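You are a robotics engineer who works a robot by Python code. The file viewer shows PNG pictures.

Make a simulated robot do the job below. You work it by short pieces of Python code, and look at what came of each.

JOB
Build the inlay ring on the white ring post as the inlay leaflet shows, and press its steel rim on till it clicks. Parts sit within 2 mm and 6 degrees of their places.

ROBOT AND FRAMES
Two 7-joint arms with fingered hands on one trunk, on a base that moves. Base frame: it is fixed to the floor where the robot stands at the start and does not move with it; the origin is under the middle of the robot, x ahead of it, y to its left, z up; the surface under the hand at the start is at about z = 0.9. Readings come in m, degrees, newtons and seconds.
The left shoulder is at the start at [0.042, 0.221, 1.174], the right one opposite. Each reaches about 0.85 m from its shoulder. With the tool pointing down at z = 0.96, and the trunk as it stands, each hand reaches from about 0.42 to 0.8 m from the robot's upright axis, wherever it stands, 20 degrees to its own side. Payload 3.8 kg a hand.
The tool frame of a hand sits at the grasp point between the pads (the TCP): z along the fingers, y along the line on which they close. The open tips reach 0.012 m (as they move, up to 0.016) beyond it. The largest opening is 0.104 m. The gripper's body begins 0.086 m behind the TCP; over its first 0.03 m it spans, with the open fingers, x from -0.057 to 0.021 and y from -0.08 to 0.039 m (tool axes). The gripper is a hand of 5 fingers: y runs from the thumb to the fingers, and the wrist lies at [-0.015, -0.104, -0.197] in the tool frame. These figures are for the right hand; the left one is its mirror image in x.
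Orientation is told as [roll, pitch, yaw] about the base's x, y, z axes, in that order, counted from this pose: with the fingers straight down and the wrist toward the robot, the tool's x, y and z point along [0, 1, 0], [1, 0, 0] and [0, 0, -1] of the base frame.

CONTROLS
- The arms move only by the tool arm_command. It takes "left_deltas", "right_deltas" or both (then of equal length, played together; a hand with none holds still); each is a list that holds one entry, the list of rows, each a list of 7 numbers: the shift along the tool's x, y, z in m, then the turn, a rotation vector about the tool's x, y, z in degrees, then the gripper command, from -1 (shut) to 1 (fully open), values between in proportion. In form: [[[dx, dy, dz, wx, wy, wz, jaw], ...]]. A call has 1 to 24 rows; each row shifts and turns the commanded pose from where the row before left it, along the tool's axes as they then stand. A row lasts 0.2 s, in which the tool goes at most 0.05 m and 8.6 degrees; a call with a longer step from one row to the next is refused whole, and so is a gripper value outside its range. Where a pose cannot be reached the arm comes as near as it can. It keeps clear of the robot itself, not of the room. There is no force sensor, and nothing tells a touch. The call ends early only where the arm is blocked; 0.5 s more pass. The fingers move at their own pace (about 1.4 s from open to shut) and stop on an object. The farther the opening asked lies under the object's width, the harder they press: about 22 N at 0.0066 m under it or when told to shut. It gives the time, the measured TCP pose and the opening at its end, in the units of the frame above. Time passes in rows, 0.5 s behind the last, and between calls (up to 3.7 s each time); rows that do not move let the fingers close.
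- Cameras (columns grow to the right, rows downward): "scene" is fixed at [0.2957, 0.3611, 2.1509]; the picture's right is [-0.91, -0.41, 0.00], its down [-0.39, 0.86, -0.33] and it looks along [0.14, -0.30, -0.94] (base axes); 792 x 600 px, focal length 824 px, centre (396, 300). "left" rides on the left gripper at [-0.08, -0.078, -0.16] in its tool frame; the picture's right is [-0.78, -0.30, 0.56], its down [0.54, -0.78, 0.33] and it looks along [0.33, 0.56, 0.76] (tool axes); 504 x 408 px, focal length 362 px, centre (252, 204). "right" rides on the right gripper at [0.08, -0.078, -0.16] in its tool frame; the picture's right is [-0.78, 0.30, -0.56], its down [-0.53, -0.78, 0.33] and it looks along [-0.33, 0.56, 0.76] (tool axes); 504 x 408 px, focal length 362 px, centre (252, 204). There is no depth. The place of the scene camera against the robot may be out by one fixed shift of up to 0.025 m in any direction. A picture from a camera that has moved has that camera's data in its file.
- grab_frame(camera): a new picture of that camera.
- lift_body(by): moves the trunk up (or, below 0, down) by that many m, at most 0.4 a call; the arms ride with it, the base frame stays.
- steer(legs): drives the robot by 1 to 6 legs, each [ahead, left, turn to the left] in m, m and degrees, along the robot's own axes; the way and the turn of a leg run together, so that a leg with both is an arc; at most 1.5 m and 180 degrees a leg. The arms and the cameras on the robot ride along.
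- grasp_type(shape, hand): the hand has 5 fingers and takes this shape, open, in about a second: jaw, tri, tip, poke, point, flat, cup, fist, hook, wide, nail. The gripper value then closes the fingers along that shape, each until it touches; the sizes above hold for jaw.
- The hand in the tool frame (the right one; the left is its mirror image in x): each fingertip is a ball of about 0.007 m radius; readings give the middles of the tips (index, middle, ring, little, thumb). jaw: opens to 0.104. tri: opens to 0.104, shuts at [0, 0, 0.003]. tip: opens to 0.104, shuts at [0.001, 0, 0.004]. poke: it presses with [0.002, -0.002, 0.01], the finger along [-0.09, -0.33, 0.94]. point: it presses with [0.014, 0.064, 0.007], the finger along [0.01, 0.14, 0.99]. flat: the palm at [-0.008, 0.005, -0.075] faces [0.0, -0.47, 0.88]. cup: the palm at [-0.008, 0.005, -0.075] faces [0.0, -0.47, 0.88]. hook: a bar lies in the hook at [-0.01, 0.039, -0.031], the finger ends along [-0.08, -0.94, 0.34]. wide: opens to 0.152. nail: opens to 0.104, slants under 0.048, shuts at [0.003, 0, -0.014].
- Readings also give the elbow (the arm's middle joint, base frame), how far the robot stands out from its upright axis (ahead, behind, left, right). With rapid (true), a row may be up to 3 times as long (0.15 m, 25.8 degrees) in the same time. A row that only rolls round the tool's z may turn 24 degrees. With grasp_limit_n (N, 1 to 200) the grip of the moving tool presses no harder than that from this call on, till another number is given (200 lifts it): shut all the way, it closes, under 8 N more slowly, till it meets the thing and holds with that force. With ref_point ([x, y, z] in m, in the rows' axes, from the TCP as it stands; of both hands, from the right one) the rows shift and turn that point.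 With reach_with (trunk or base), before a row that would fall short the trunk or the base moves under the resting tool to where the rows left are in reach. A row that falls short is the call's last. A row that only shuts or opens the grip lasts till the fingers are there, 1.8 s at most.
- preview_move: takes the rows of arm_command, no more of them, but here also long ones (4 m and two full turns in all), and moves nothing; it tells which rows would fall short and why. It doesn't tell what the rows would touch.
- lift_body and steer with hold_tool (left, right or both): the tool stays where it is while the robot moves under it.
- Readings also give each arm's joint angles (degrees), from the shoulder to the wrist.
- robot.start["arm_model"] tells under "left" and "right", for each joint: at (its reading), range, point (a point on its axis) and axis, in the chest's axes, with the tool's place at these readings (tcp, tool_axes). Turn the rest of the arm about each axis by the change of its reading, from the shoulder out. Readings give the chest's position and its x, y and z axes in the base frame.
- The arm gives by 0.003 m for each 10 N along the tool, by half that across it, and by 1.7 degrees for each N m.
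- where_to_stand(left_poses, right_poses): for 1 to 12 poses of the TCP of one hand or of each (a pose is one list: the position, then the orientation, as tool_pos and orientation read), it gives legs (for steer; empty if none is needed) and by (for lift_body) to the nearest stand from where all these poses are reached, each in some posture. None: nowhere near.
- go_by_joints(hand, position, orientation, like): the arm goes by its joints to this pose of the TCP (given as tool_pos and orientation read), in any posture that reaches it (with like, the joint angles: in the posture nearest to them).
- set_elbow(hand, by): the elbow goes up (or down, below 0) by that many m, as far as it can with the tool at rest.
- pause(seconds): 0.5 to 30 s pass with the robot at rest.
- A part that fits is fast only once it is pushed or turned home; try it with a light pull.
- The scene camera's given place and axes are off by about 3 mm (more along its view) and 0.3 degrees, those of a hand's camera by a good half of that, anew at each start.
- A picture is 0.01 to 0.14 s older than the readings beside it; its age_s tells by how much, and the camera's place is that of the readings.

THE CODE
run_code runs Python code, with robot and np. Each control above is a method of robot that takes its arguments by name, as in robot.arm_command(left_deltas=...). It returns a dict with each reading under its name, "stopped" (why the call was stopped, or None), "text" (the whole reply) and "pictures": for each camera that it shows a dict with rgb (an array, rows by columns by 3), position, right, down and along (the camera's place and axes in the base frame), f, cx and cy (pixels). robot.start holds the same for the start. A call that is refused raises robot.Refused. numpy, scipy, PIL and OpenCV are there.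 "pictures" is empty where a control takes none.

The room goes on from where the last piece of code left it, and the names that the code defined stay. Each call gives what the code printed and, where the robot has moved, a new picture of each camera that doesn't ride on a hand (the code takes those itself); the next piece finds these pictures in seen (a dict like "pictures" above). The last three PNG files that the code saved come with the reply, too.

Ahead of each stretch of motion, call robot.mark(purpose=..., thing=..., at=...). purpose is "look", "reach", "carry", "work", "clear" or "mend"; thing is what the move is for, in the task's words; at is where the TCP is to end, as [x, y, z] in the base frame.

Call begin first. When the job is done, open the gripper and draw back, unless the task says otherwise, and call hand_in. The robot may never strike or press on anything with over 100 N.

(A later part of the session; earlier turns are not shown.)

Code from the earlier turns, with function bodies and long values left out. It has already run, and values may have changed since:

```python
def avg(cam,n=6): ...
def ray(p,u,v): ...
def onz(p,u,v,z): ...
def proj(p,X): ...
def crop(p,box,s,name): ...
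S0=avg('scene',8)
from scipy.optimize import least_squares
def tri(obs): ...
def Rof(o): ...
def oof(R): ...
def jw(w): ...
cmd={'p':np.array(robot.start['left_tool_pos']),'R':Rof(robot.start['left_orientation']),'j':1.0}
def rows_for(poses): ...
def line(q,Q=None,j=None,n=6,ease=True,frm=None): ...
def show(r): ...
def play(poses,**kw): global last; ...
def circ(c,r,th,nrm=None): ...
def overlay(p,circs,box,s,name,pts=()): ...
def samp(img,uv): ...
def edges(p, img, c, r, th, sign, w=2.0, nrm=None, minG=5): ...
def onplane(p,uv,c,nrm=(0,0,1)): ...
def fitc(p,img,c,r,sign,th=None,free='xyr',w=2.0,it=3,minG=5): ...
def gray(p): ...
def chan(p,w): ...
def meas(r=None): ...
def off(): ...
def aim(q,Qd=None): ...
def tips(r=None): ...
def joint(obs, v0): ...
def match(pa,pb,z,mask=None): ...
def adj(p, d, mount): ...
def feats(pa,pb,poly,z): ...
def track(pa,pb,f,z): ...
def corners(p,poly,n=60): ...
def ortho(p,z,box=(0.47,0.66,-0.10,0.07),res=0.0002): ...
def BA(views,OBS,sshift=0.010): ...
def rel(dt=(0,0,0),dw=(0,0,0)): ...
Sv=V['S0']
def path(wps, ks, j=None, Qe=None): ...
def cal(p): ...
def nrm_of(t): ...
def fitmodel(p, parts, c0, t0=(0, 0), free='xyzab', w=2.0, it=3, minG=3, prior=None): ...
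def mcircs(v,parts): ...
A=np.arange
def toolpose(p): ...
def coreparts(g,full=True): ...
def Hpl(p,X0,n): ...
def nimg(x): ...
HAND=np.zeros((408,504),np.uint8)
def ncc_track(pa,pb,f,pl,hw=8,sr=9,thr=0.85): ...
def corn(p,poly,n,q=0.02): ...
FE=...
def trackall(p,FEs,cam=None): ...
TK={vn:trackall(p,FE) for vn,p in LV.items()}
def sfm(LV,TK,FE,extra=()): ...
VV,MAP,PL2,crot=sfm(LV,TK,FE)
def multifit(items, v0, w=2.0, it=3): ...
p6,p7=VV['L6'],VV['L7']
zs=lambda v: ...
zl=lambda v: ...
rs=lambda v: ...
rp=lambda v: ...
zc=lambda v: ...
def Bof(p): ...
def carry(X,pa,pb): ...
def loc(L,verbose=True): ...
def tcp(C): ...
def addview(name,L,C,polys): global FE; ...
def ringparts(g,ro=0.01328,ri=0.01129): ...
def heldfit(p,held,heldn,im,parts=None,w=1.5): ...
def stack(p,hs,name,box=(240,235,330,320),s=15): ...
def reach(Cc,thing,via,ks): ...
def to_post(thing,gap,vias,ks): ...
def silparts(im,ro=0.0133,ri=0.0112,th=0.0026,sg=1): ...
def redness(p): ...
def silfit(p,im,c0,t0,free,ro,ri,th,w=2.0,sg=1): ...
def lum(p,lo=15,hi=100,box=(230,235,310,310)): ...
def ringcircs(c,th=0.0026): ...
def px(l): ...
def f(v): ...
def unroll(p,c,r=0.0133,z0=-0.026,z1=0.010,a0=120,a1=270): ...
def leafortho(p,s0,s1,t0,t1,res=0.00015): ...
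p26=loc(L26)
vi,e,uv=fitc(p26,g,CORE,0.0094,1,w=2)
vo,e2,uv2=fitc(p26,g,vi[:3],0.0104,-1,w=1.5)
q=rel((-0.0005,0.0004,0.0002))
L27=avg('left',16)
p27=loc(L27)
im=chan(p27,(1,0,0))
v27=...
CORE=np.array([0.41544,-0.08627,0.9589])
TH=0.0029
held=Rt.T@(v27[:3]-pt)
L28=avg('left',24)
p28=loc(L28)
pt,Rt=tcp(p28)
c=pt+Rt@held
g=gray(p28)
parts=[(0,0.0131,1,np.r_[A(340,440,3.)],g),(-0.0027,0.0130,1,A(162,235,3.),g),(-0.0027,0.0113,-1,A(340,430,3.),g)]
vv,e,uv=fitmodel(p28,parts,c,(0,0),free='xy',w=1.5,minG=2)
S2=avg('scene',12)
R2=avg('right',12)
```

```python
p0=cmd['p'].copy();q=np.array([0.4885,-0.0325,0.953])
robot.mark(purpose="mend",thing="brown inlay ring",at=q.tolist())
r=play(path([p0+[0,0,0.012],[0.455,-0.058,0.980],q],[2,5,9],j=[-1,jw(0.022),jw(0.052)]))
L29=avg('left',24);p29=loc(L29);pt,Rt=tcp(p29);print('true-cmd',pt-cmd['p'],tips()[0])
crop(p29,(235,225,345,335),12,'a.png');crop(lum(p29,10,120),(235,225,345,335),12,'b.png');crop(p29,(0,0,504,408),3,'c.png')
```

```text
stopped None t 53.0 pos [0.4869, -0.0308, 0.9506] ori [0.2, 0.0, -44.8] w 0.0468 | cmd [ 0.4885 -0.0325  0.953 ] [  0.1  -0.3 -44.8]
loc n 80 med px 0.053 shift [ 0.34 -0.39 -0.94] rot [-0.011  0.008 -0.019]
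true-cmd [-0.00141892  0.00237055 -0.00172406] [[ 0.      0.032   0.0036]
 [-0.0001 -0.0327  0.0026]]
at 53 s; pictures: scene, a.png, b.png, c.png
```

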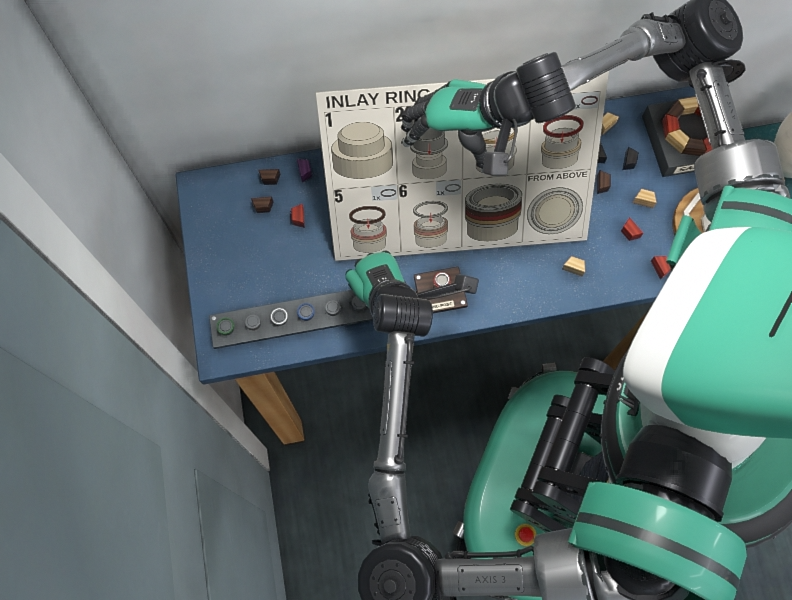

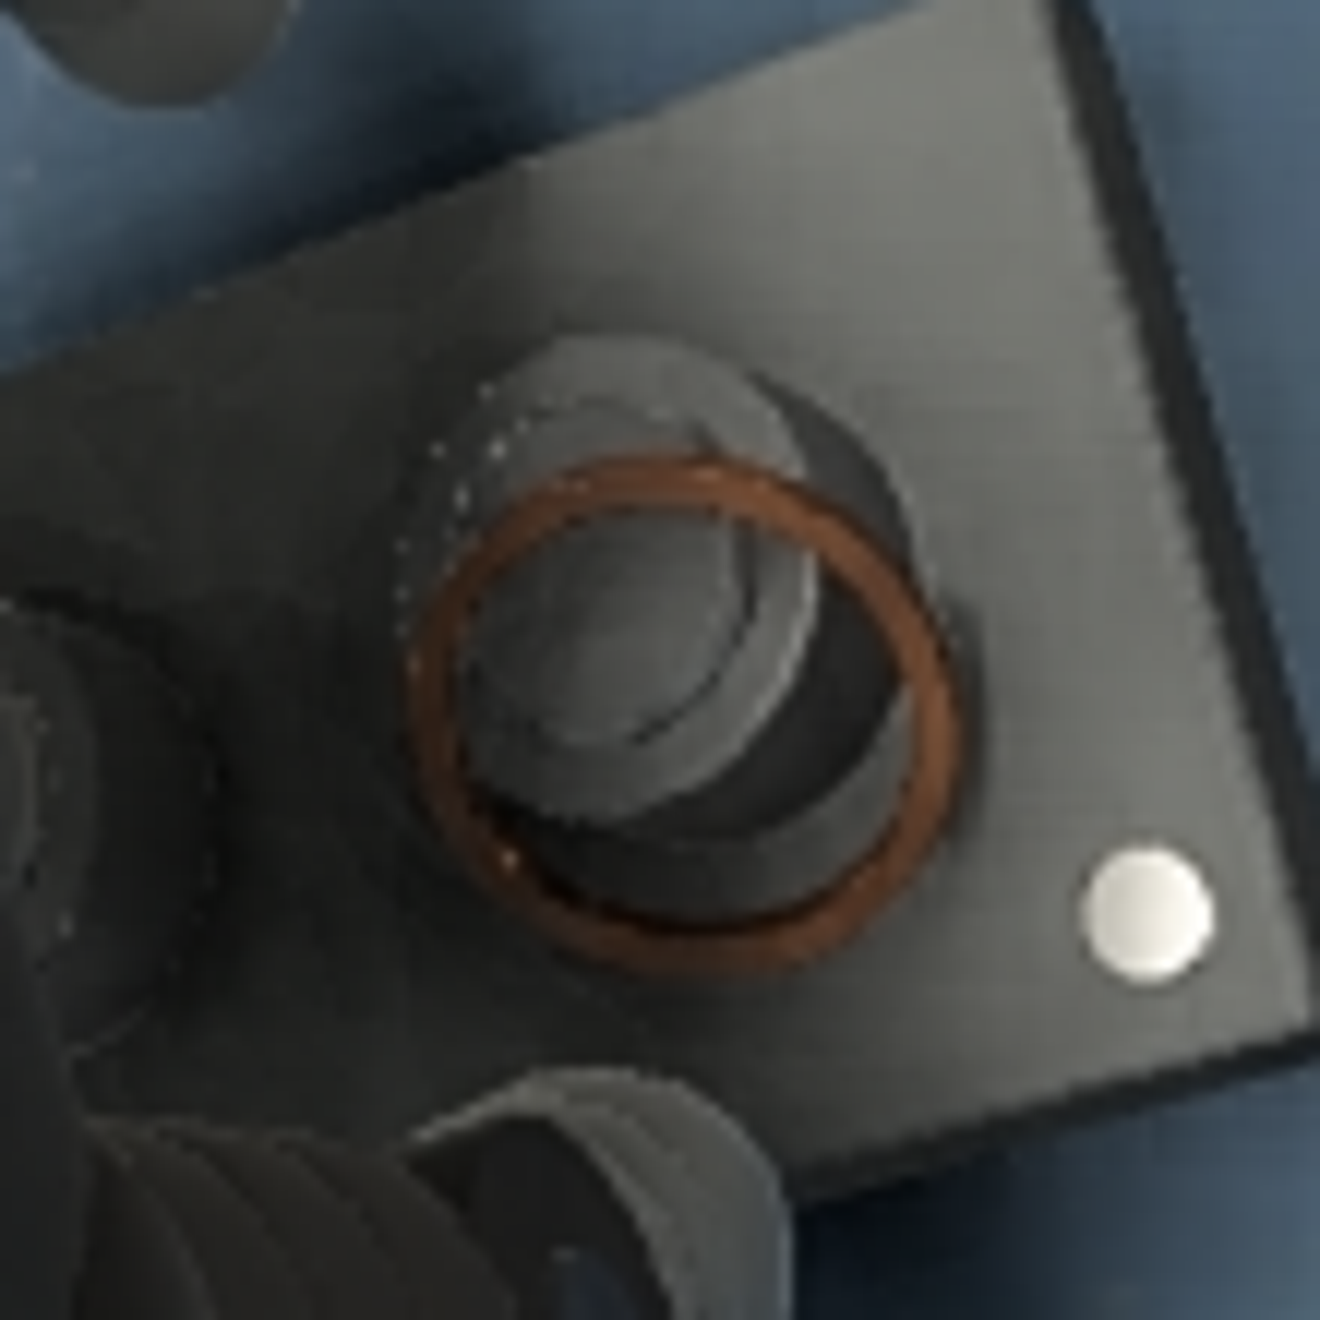

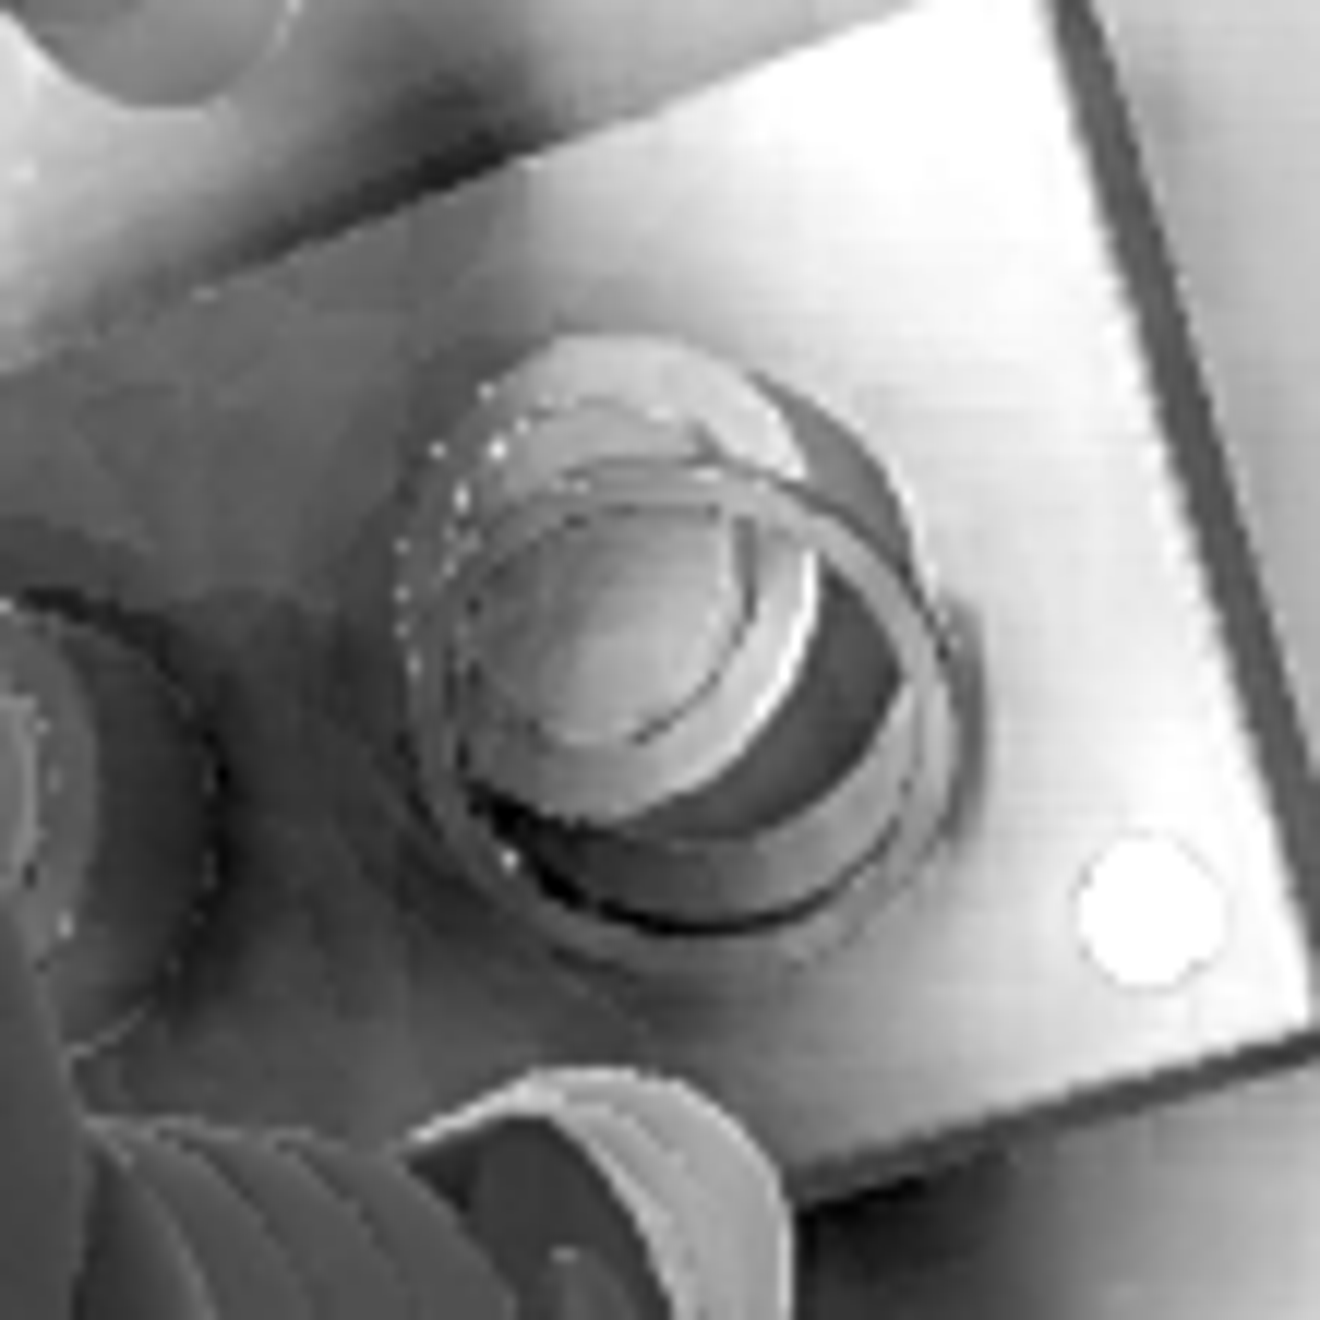

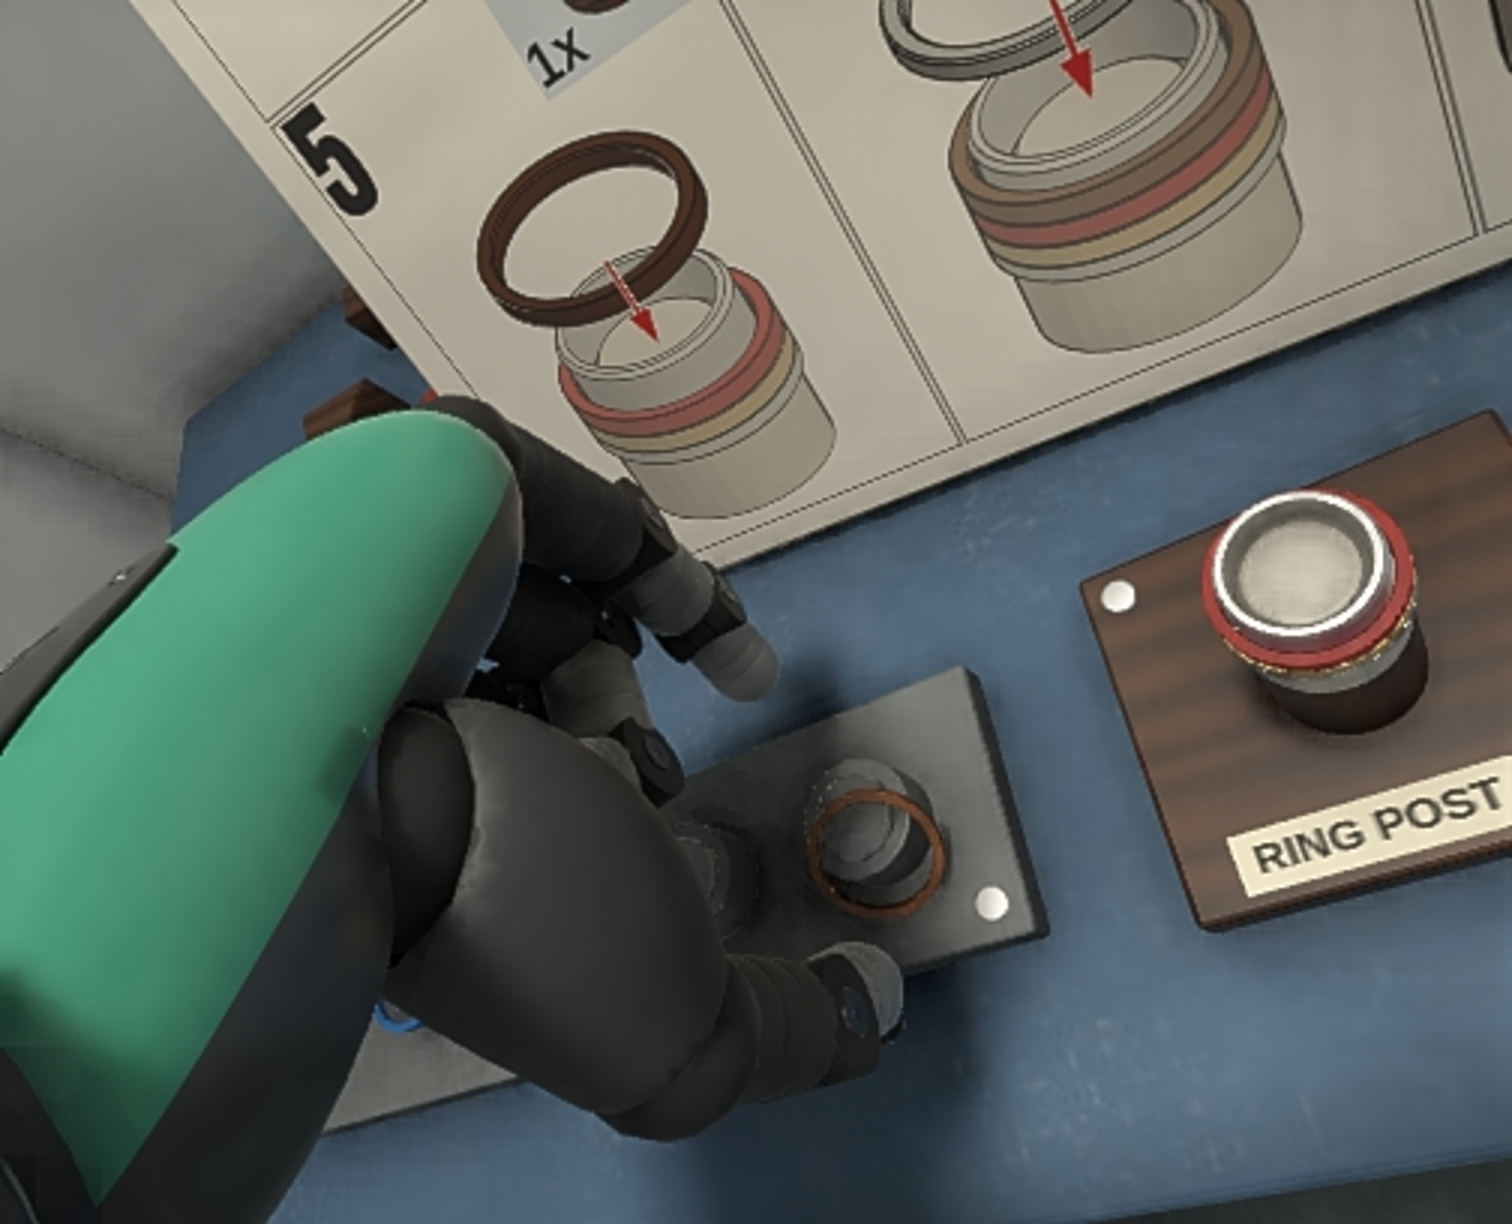

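```python
def brownness(p):
    x=p['rgb'].astype(float);return 100*(x[...,0]-x[...,2])/(x[...,0]+x[...,2]+20)
def ridge(p,im,c,n,r,th,w=3):
    a=proj(p,circ(c,r,th,n));nn=a-proj(p,c);nn/=np.linalg.norm(nn,axis=1)[:,None]
    s=np.arange(-w,w+.01,.1);g=samp(im,a[:,None]+s[None,:,None]*nn[:,None]);g=np.clip(g-g.max(1,keepdims=True)+0.5*np.ptp(g,axis=1)[:,None],0,None)
    return a+((g*s).sum(1)/g.sum(1))[:,None]*nn
S2=avg('scene',1) if False else S2
# register the scene camera locally on the known pedestal places
Sv2=dict(Sv,rgb=S2['rgb']);S0v=dict(Sv,rgb=S0['rgb'])
vS=fitc(S0v,chan(S0v,(1,0,-1)),[0.4897,-0.0338,0.9245],0.014,-1,w=1.5,minG=1.5)[0];Sv2['position']=Sv['position']+np.r_[np.array([0.4896,-0.0339])-vS[:2],0];print(vS)
def fitlean(obs,v0):
    v=np.array(v0,float)
    for k in range(5):
        U=[ridge(p,im,v[:3],nrm_of(v[3:]),0.01225,np.radians(th),w) for p,im,th,w,wt in obs]
        def f(u):
            n=nrm_of(u[3:]);return np.concatenate([(np.linalg.norm(onplane(o[0],uv,u[:3],n)-u[:3],axis=1)-0.01225)*1000*o[4] for o,uv in zip(obs,U)])
        s=least_squares(f,v,x_scale=[1e-3]*3+[.05]*2,loss='soft_l1',f_scale=.2);v=s.x
    return v,np.sqrt(np.mean(s.fun**2))
c0=onz(p29,292,284.7,0.918);print(c0)
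for t0 in ((-0.5,0.5),(-0.2,0.2),(-0.8,0.3)):
    vb,e=fitlean([(p29,brownness(p29),A(0,360,5.),4,1)],[*c0,*t0]);n=nrm_of(vb[3:]);print(vb[:3].round(5),n.round(3),np.degrees(np.arccos(n[2])).round(1),e)
    vb,e=fitlean([(p29,brownness(p29),A(0,360,5.),4,1),(Sv2,brownness(Sv2),A(0,360,10.),2,0.5)],vb);n=nrm_of(vb[3:]);print('  +scene',vb[:3].round(5),n.round(3),np.degrees(np.arccos(n[2])).round(1),e)
PED=np.array([0.4896,-0.0339,0.9222])
cs=[(vb[:3]+0.00145*n,0.0133,n),(vb[:3]+0.00145*n,0.0112,n),(PED,0.0122),(PED+[0,0,0.002],0.0085),(PED-[0,0,0.012],0.0122)]
overlay(p29,cs,(255,240,330,320),14,'a.png');overlay(Sv2,cs[:3],(365,280,405,315),24,'b.png');overlay(p28,cs[:3],(160,310,240,370),12,'c.png')
```

```text
[ 0.49013621 -0.03357343  0.9245      0.01433386]
[ 0.48497588 -0.02877664  0.918     ]
[ 0.48368 -0.02883  0.92051] [-0.468  0.449  0.762] 40.4 0.14438016633424375
  +scene [ 0.48366 -0.02885  0.92057] [-0.475  0.449  0.757] 40.8 0.1622981102569496
[ 0.48368 -0.02883  0.92051] [-0.468  0.449  0.762] 40.4 0.14438017910960171
  +scene [ 0.48366 -0.02885  0.92057] [-0.475  0.449  0.757] 40.8 0.1622981096832042
[ 0.48368 -0.02883  0.92051] [-0.468  0.449  0.762] 40.4 0.14438016602339881
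  +scene [ 0.48366 -0.02885  0.92057] [-0.475  0.449  0.757] 40.8 0.1622981099427765
at 53 s; pictures: a.png, b.png, c.png
```

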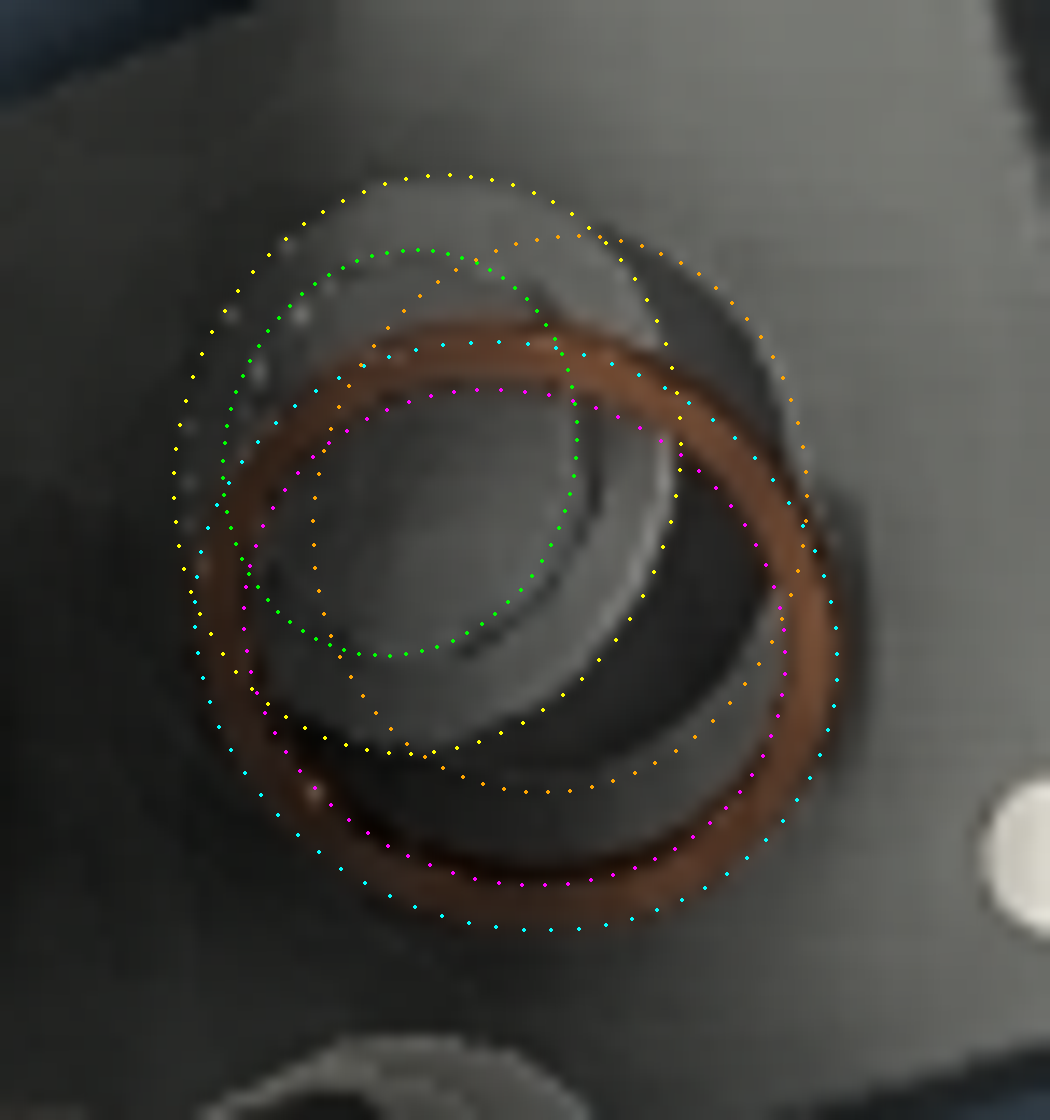

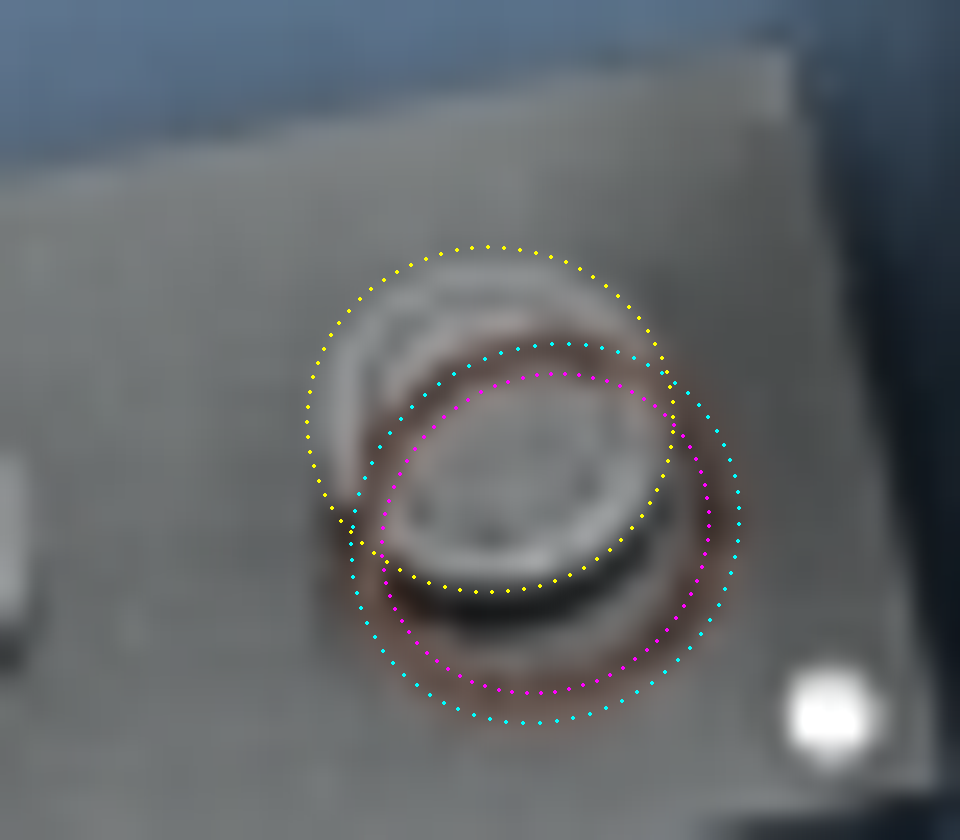

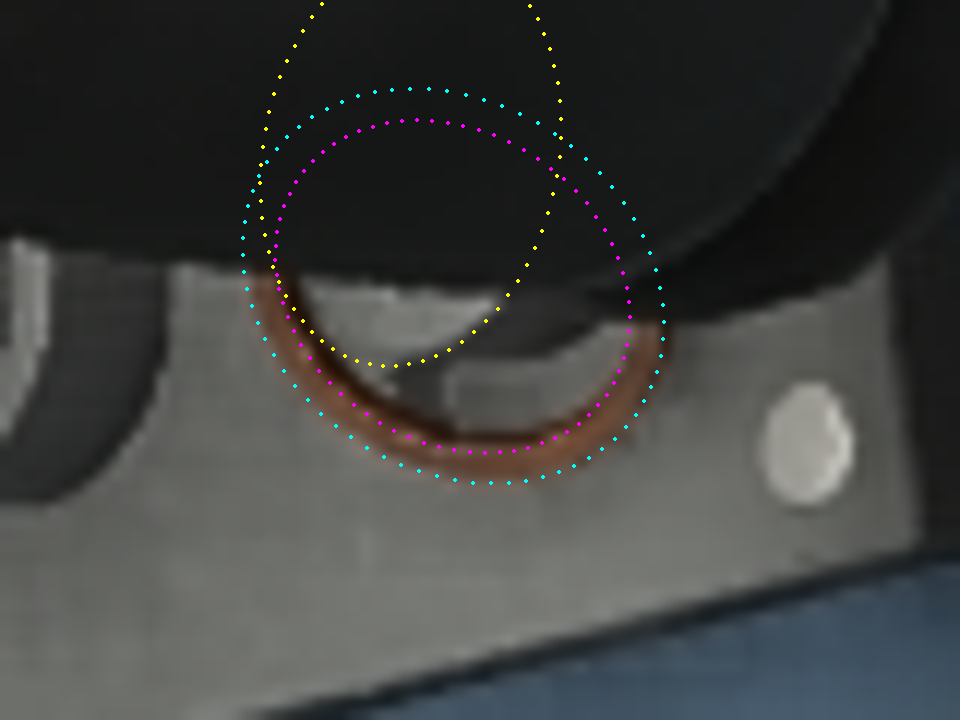

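```python
nb=nrm_of(vb[3:]);cb_=vb[:3].copy()
a_=np.cross([0,0,1],nb);a_/=np.linalg.norm(a_);print(a_,nb)
for sg in (1,-1):
    y=a_*sg;z=-nb;Rg=np.c_[np.cross(y,z),y,z]
    dR=tcp(p29)[1]@cmd['R'].T
    g_=cb_-Rg@np.array([-0.0005,-0.0004,0.0043])
    pre=g_+0.022*nb
    ps=path([[0.482,-0.026,0.966],pre],[7,15],j=[jw(0.048),jw(0.042)],Qe=dR.T@Rg)+[(g_,dR.T@Rg,0)]
    print(sg,y.round(2),oof(Rg).round(1),g_.round(4));print(robot.preview_move(left_deltas=[rows_for(ps)])['text'])
```

```text
[-0.68645963 -0.72716791  0.        ] [-0.47513674  0.44853766  0.75700664]
1 [-0.69 -0.73  0.  ] [  40.8    0.  -133.4] [ 0.4816 -0.0275  0.9242]
every row is in reach
left fingertips at the last pose, as now bent (base frame): [[0.46, -0.051, 0.919], [0.464, -0.007, 0.964], [0.473, -0.01, 0.98], [0.477, -0.011, 0.993], [0.504, -0.004, 0.92]]
-1 [ 0.69  0.73 -0.  ] [-40.8   0.   46.6] [ 0.4816 -0.0264  0.9235]
every row is in reach
left fingertips at the last pose, as now bent (base frame): [[0.504, -0.004, 0.919], [0.45, -0.001, 0.952], [0.435, 0.007, 0.947], [0.425, 0.015, 0.945], [0.459, -0.051, 0.919]]
at 53 s; pictures: scene
```

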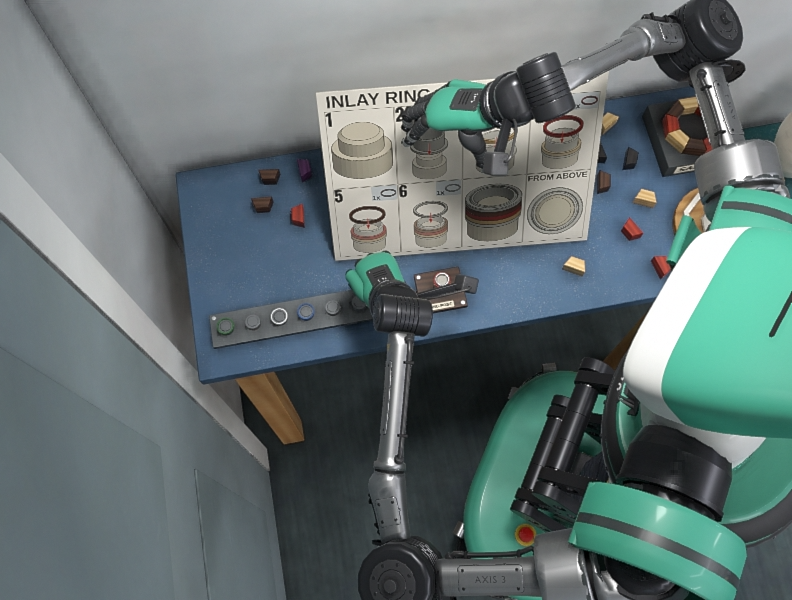

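```python
Qstd=cmd['R'].copy()
y=a_;z=-nb;Rg=np.c_[np.cross(y,z),y,z];PING=np.array([-0.0005,-0.0004,0.0043])
g_=cb_-Rg@PING;pre=g_+0.022*nb-np.array([-0.001,0.002,-0.001])
robot.mark(purpose="mend",thing="brown inlay ring",at=g_.round(4).tolist())
r=play(path([[0.482,-0.026,0.964],pre],[7,15],j=[jw(0.047),jw(0.042)],Qe=dR.T@Rg))
print(r['left_joint angles'],r['left_elbow'],tips())
L30=avg('left',16)
C30=adj(cal(L30),np.r_[0,0,0,crot],0)
overlay(C30,cs[:3],(200,200,370,350),8,'a.png');crop(L30,(0,0,504,408),3,'b.png')
```

```text
stopped None t 56.4 pos [0.4705, -0.0199, 0.9395] ori [41.1, -0.1, -133.4] w 0.0413 | cmd [ 0.4722 -0.0196  0.9418] [  41.07    0.   -133.36]
[65.9, 41.7, -66.0, 104.3, 103.4, -55.8, -100.1] [0.2506, 0.3924, 1.0654] (array([[ 0.0004,  0.0276,  0.0038],
       [-0.0004, -0.0289,  0.0026]]), array([[ 4.53567305e-01, -4.18801962e-02,  9.36947584e-01],
       [ 4.91376970e-01,  1.27910356e-04,  9.37227348e-01]]))
at 56 s; pictures: scene, a.png, b.png
```

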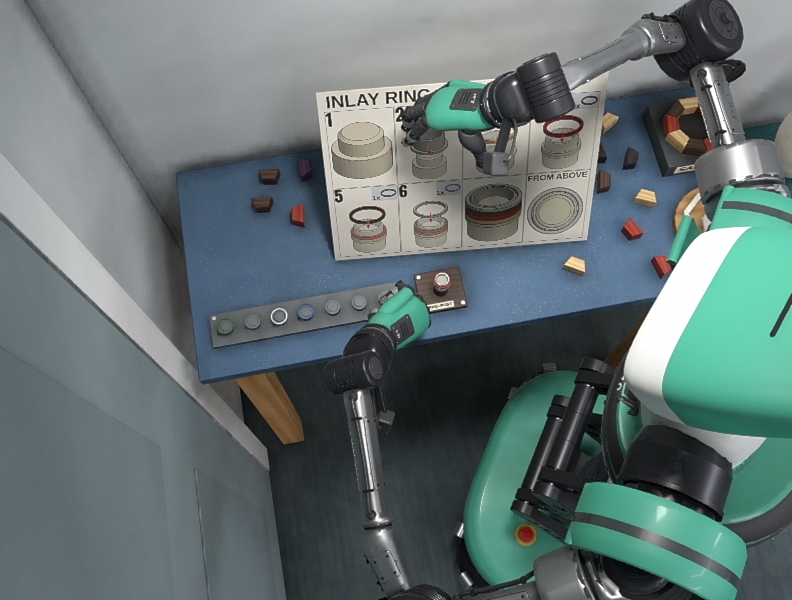

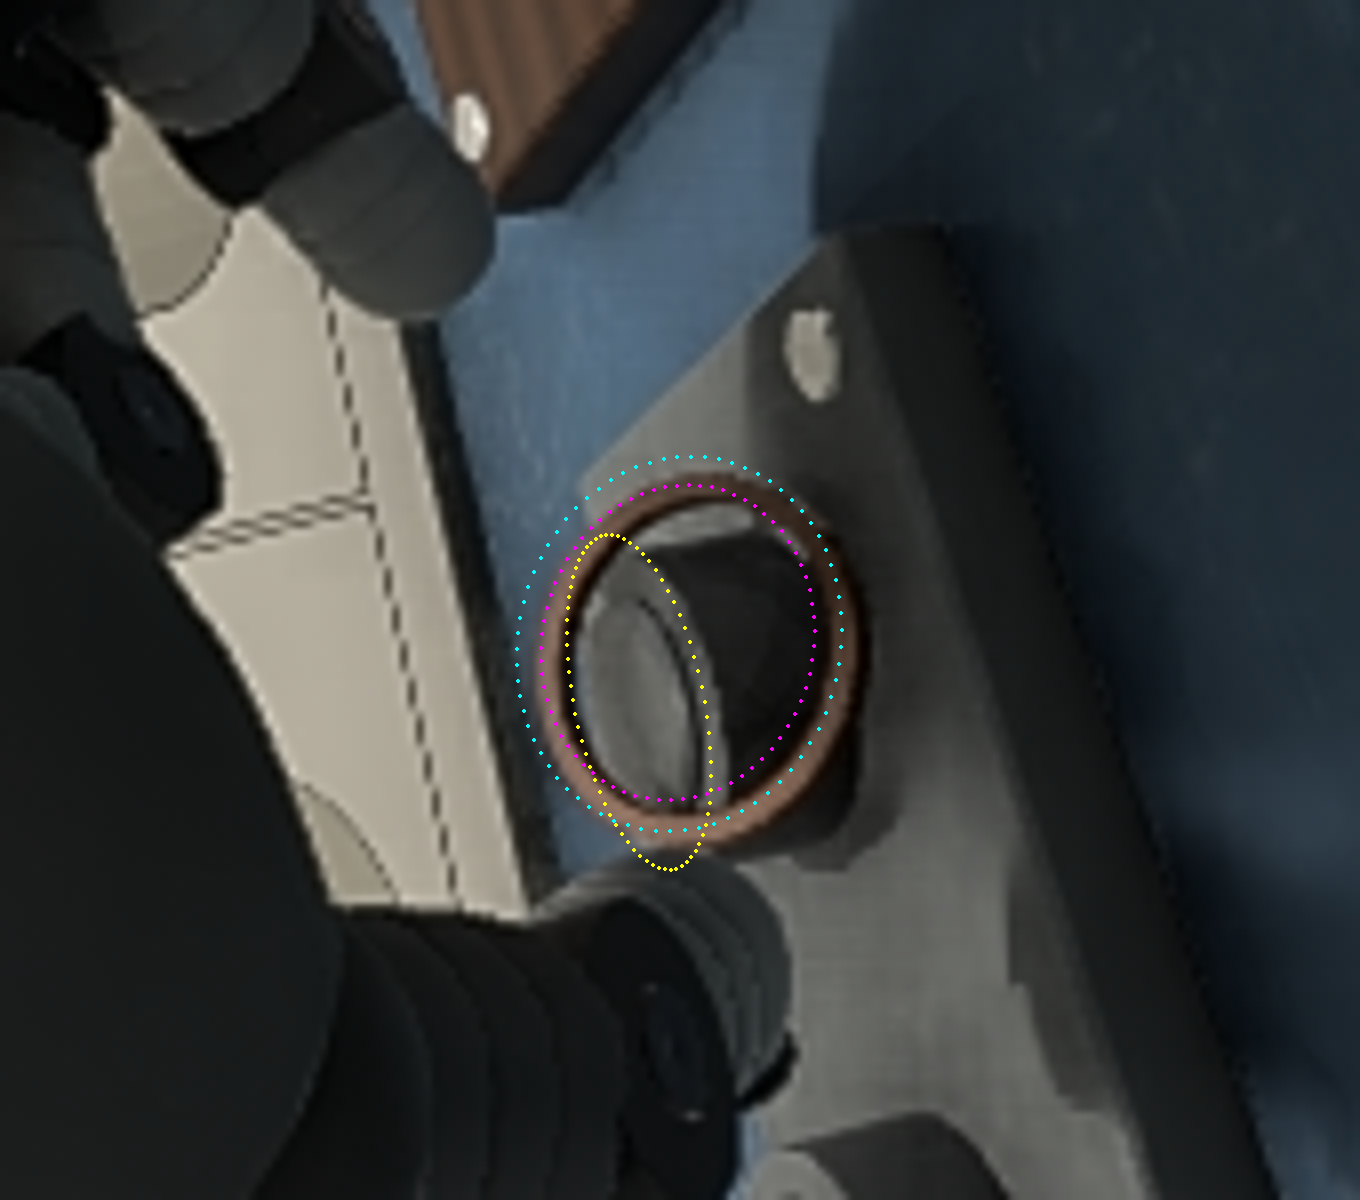

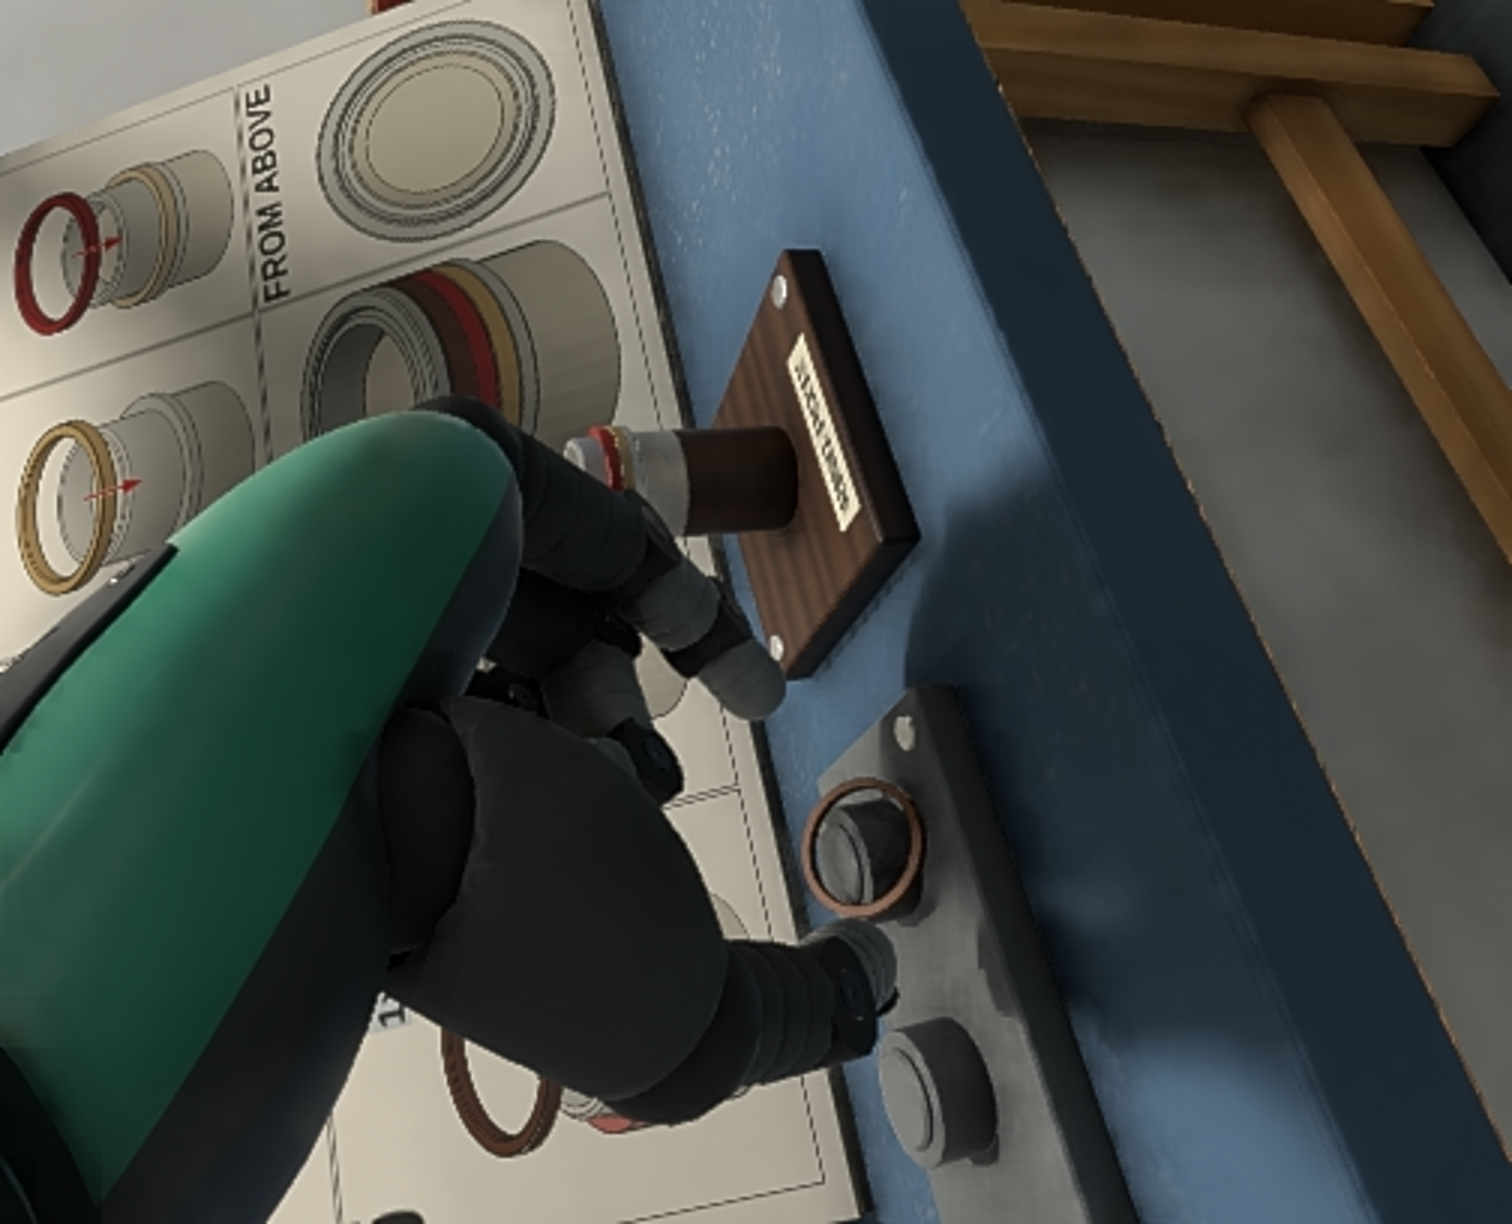

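```python
def blob(p,uv,rad=9):
    g=gray(p);x,y=int(uv[0]),int(uv[1]);s=g[y-rad:y+rad+1,x-rad:x+rad+1];m=np.clip((s-np.median(s[[0,-1]]))/(np.percentile(s,92)-np.median(s[[0,-1]]))*2-0.5,0,1)
    Y,X_=np.mgrid[y-rad:y+rad+1,x-rad:x+rad+1];return np.array([(m*X_).sum(),(m*Y).sum()])/m.sum()+.5
LM={}
LM['ts']=tri([(p,*blob(p,u)) for p,u in ((p26,(316.5,302)),(p29,(330.5,301)),(p6,(319.5,325.5)),(p28,(227,347)))])
LM['ps1']=tri([(p,*blob(p,u,10)) for p,u in ((p26,(363.7,189)),(p29,(372.7,198.7)),(p6,(354.7,239.7)))])
LM['ps2']=tri([(p,*blob(p,u,10)) for p,u in ((p6,(489.3,293.7)),(p7,(374,319.3)),(p28,(369.7,321)))])
for k,v_ in LM.items(): print(k,v_[0].round(5),v_[1])
LM['tc']=tri([(p26,1012/3,936/3),(p29,1044/3,932/3),(p28,720/3,1065/3)]);print(LM['tc'])
ob=[(LM['ts'][0],(301.6,244.2)),(LM['ps1'][0],(258.9,216.0)),(LM['ps2'][0],(259.8,97.2))]
for X_,u in ob: print(proj(C30,X_).round(1),u)
def fitcam(C,ob,ringobs=None):
    def f(d):
        q=dict(C,position=C['position']+d)
        o=[(proj(q,X_)-u)/0.4 for X_,u in ob]+[d/0.003]
        if ringobs is not None: o.append((np.linalg.norm(onplane(q,ringobs,cb_,nb)-cb_,axis=1)-0.01225)/0.0006)
        return np.concatenate(o)
    s=least_squares(f,np.zeros(3),x_scale=1e-3);return dict(C,position=C['position']+s.x),s.x
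p30,d=fitcam(C30,ob);print(d*1000)
vb2,e=fitlean([(p29,brownness(p29),A(0,360,5.),3,1),(p30,brownness(p30),A(0,360,5.),3,1)],vb);n2=nrm_of(vb2[3:]);print(vb2[:3].round(5),n2.round(3),e,vb[:3].round(5))
pt,Rt=tcp(p30);print('ring mid in tool',(Rt.T@(vb2[:3]-pt)*1000).round(2),Rt.T@n2,'true-cmd',pt-cmd['p'])
cs=[(vb2[:3]+0.00145*n2,0.0133,n2),(vb2[:3]+0.00145*n2,0.0112,n2),(PED,0.0118),(PED-[0,0,0.0117],0.0118)]
overlay(p30,cs,(250,235,330,320),14,'a.png')
```

```text
ts [ 0.46094 -0.0279   0.91327] [array([-0.2,  0. ]), array([ 0.2, -0. ]), array([0. , 0.2]), array([ 0. , -0.1])]
ps1 [ 0.45672 -0.09135  0.91052] [array([-0.1,  0.1]), array([-0. , -0.1]), array([0.1, 0. ])]
ps2 [ 0.37388 -0.08087  0.91116] [array([0. , 0.1]), array([ 0., -0.]), array([-0., -0.])]
(array([ 0.4523097 , -0.02654029,  0.90694395]), [array([-1.,  0.]), array([ 0.7, -0.4]), array([0.2, 0.4])])
[296.6 240.9] (301.6, 244.2)
[258.4 214.5] (258.9, 216.0)
[258.5  95.5] (259.8, 97.2)
[-1.10215906 -3.32671508  0.12914812]
[ 0.48323 -0.02897  0.92072] [-0.478  0.429  0.766] 0.34432304601710717 [ 0.48366 -0.02885  0.92057]
ring mid in tool [-2.18 -4.01 24.52] [ 0.01787121  0.0189332  -0.99965491] true-cmd [-0.0021407  -0.0023081  -0.00114639]
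at 56 s; pictures: a.png
```

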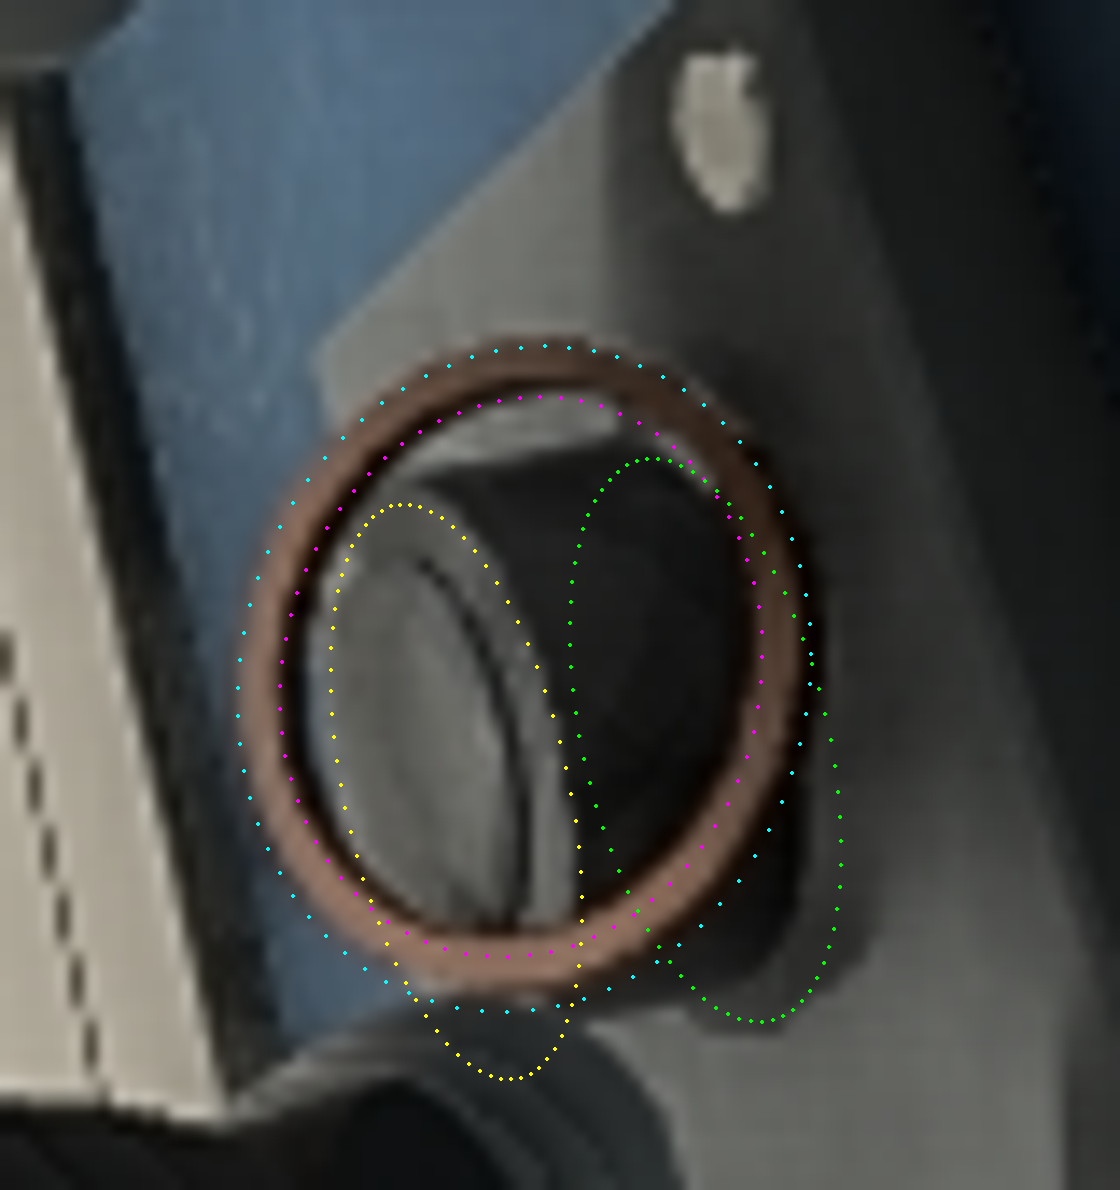

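```python
def locall(L,refs,sp=0.003):
    C=adj(cal(L),np.r_[0,0,0,crot],0);ob=[]
    for rv in refs:
        for pl in PL2:
            ids=[i for i in TK[rv] if i in MAP and FE[i][0]==pl]
            if not ids: continue
            X=np.array([MAP[i] for i in ids]);u=proj(C,X);inv=(u[:,0]>20)&(u[:,0]<484)&(u[:,1]>20)&(u[:,1]<388)
            if not inv.any(): continue
            u=u[inv];u=u[HAND[u[:,1].astype(int),u[:,0].astype(int)]==0]
            if not len(u): continue
            g,ok=ncc_track(C,VV[rv],u,PL2[pl],thr=0.75)
            if ok.any(): ob+=[(x,uu,pl) for x,uu in zip(onplane(VV[rv],g[ok],*PL2[pl]),u[ok])]
    X=np.array([o[0] for o in ob]);U=np.array([o[1] for o in ob]);sig=np.array([sp]*3+[0.002]*3)
    s=least_squares(lambda d:np.r_[((proj(adj(C,d,0),X)-U)/0.25).ravel(),d/sig],np.zeros(6),x_scale=1e-3,loss='soft_l1')
    Cn=adj(C,s.x,0);print(len(X),{k:sum(o[2]==k for o in ob) for k in PL2},np.median(np.abs(s.fun))*.25,((Cn['position']-C['position'])*1000).round(2),np.degrees(s.x[3:]).round(2));return Cn
try: q30=locall(L30,['L6','L7','L2'])
except Exception as ex: print(ex);q30=C30
for nm,p in (('read',C30),('feat',q30)):
    im=chan(p,(1,0,0));pt,Rt=tcp(p)
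    parts=[(0,0.0131,-1,A(0,360,4.),im),(0,0.0114,1,A(0,360,4.),im)]
    c0=cb_+0.00145*nb;d=ray(p,287.9,282.6);c0=p['position']+d*((c0-p['position'])@d)
    for fr in ('xyzab',):
        vv,e,uv=fitmodel(p,parts,c0,nb[:2]/nb[2],free=fr,w=1.5,minG=4);n=nrm_of(vv[3:])
        print(nm,'ray/map',(Rt.T@(c0-0.00145*nb-pt)*1000).round(2),'size',(Rt.T@(vv[:3]-0.00145*n-pt)*1000).round(2),(Rt.T@n).round(3),round(e,3),'map',(Rt.T@(cb_-pt)*1000).round(2))
overlay(p,mcircs(vv,parts),(250,235,330,320),14,'a.png',uv)
```

```text
10 {'leaf': 1, 'table': 1, 'plate': 8} 0.40126684779807026 [-8.21 -7.04  2.78] [-1.77  1.29 -0.31]
read ray/map [-1.93 -3.21 26.89] size [-2.65 -3.63 23.84] [ 0.036  0.063 -0.997] 0.23 map [-0.9  -1.22 25.66]
feat ray/map [-2.44 -3.66 25.63] size [-2.79 -3.72 23.55] [ 0.038  0.063 -0.997] 0.217 map [-0.7  -4.55 25.26]
at 56 s; pictures: a.png
```

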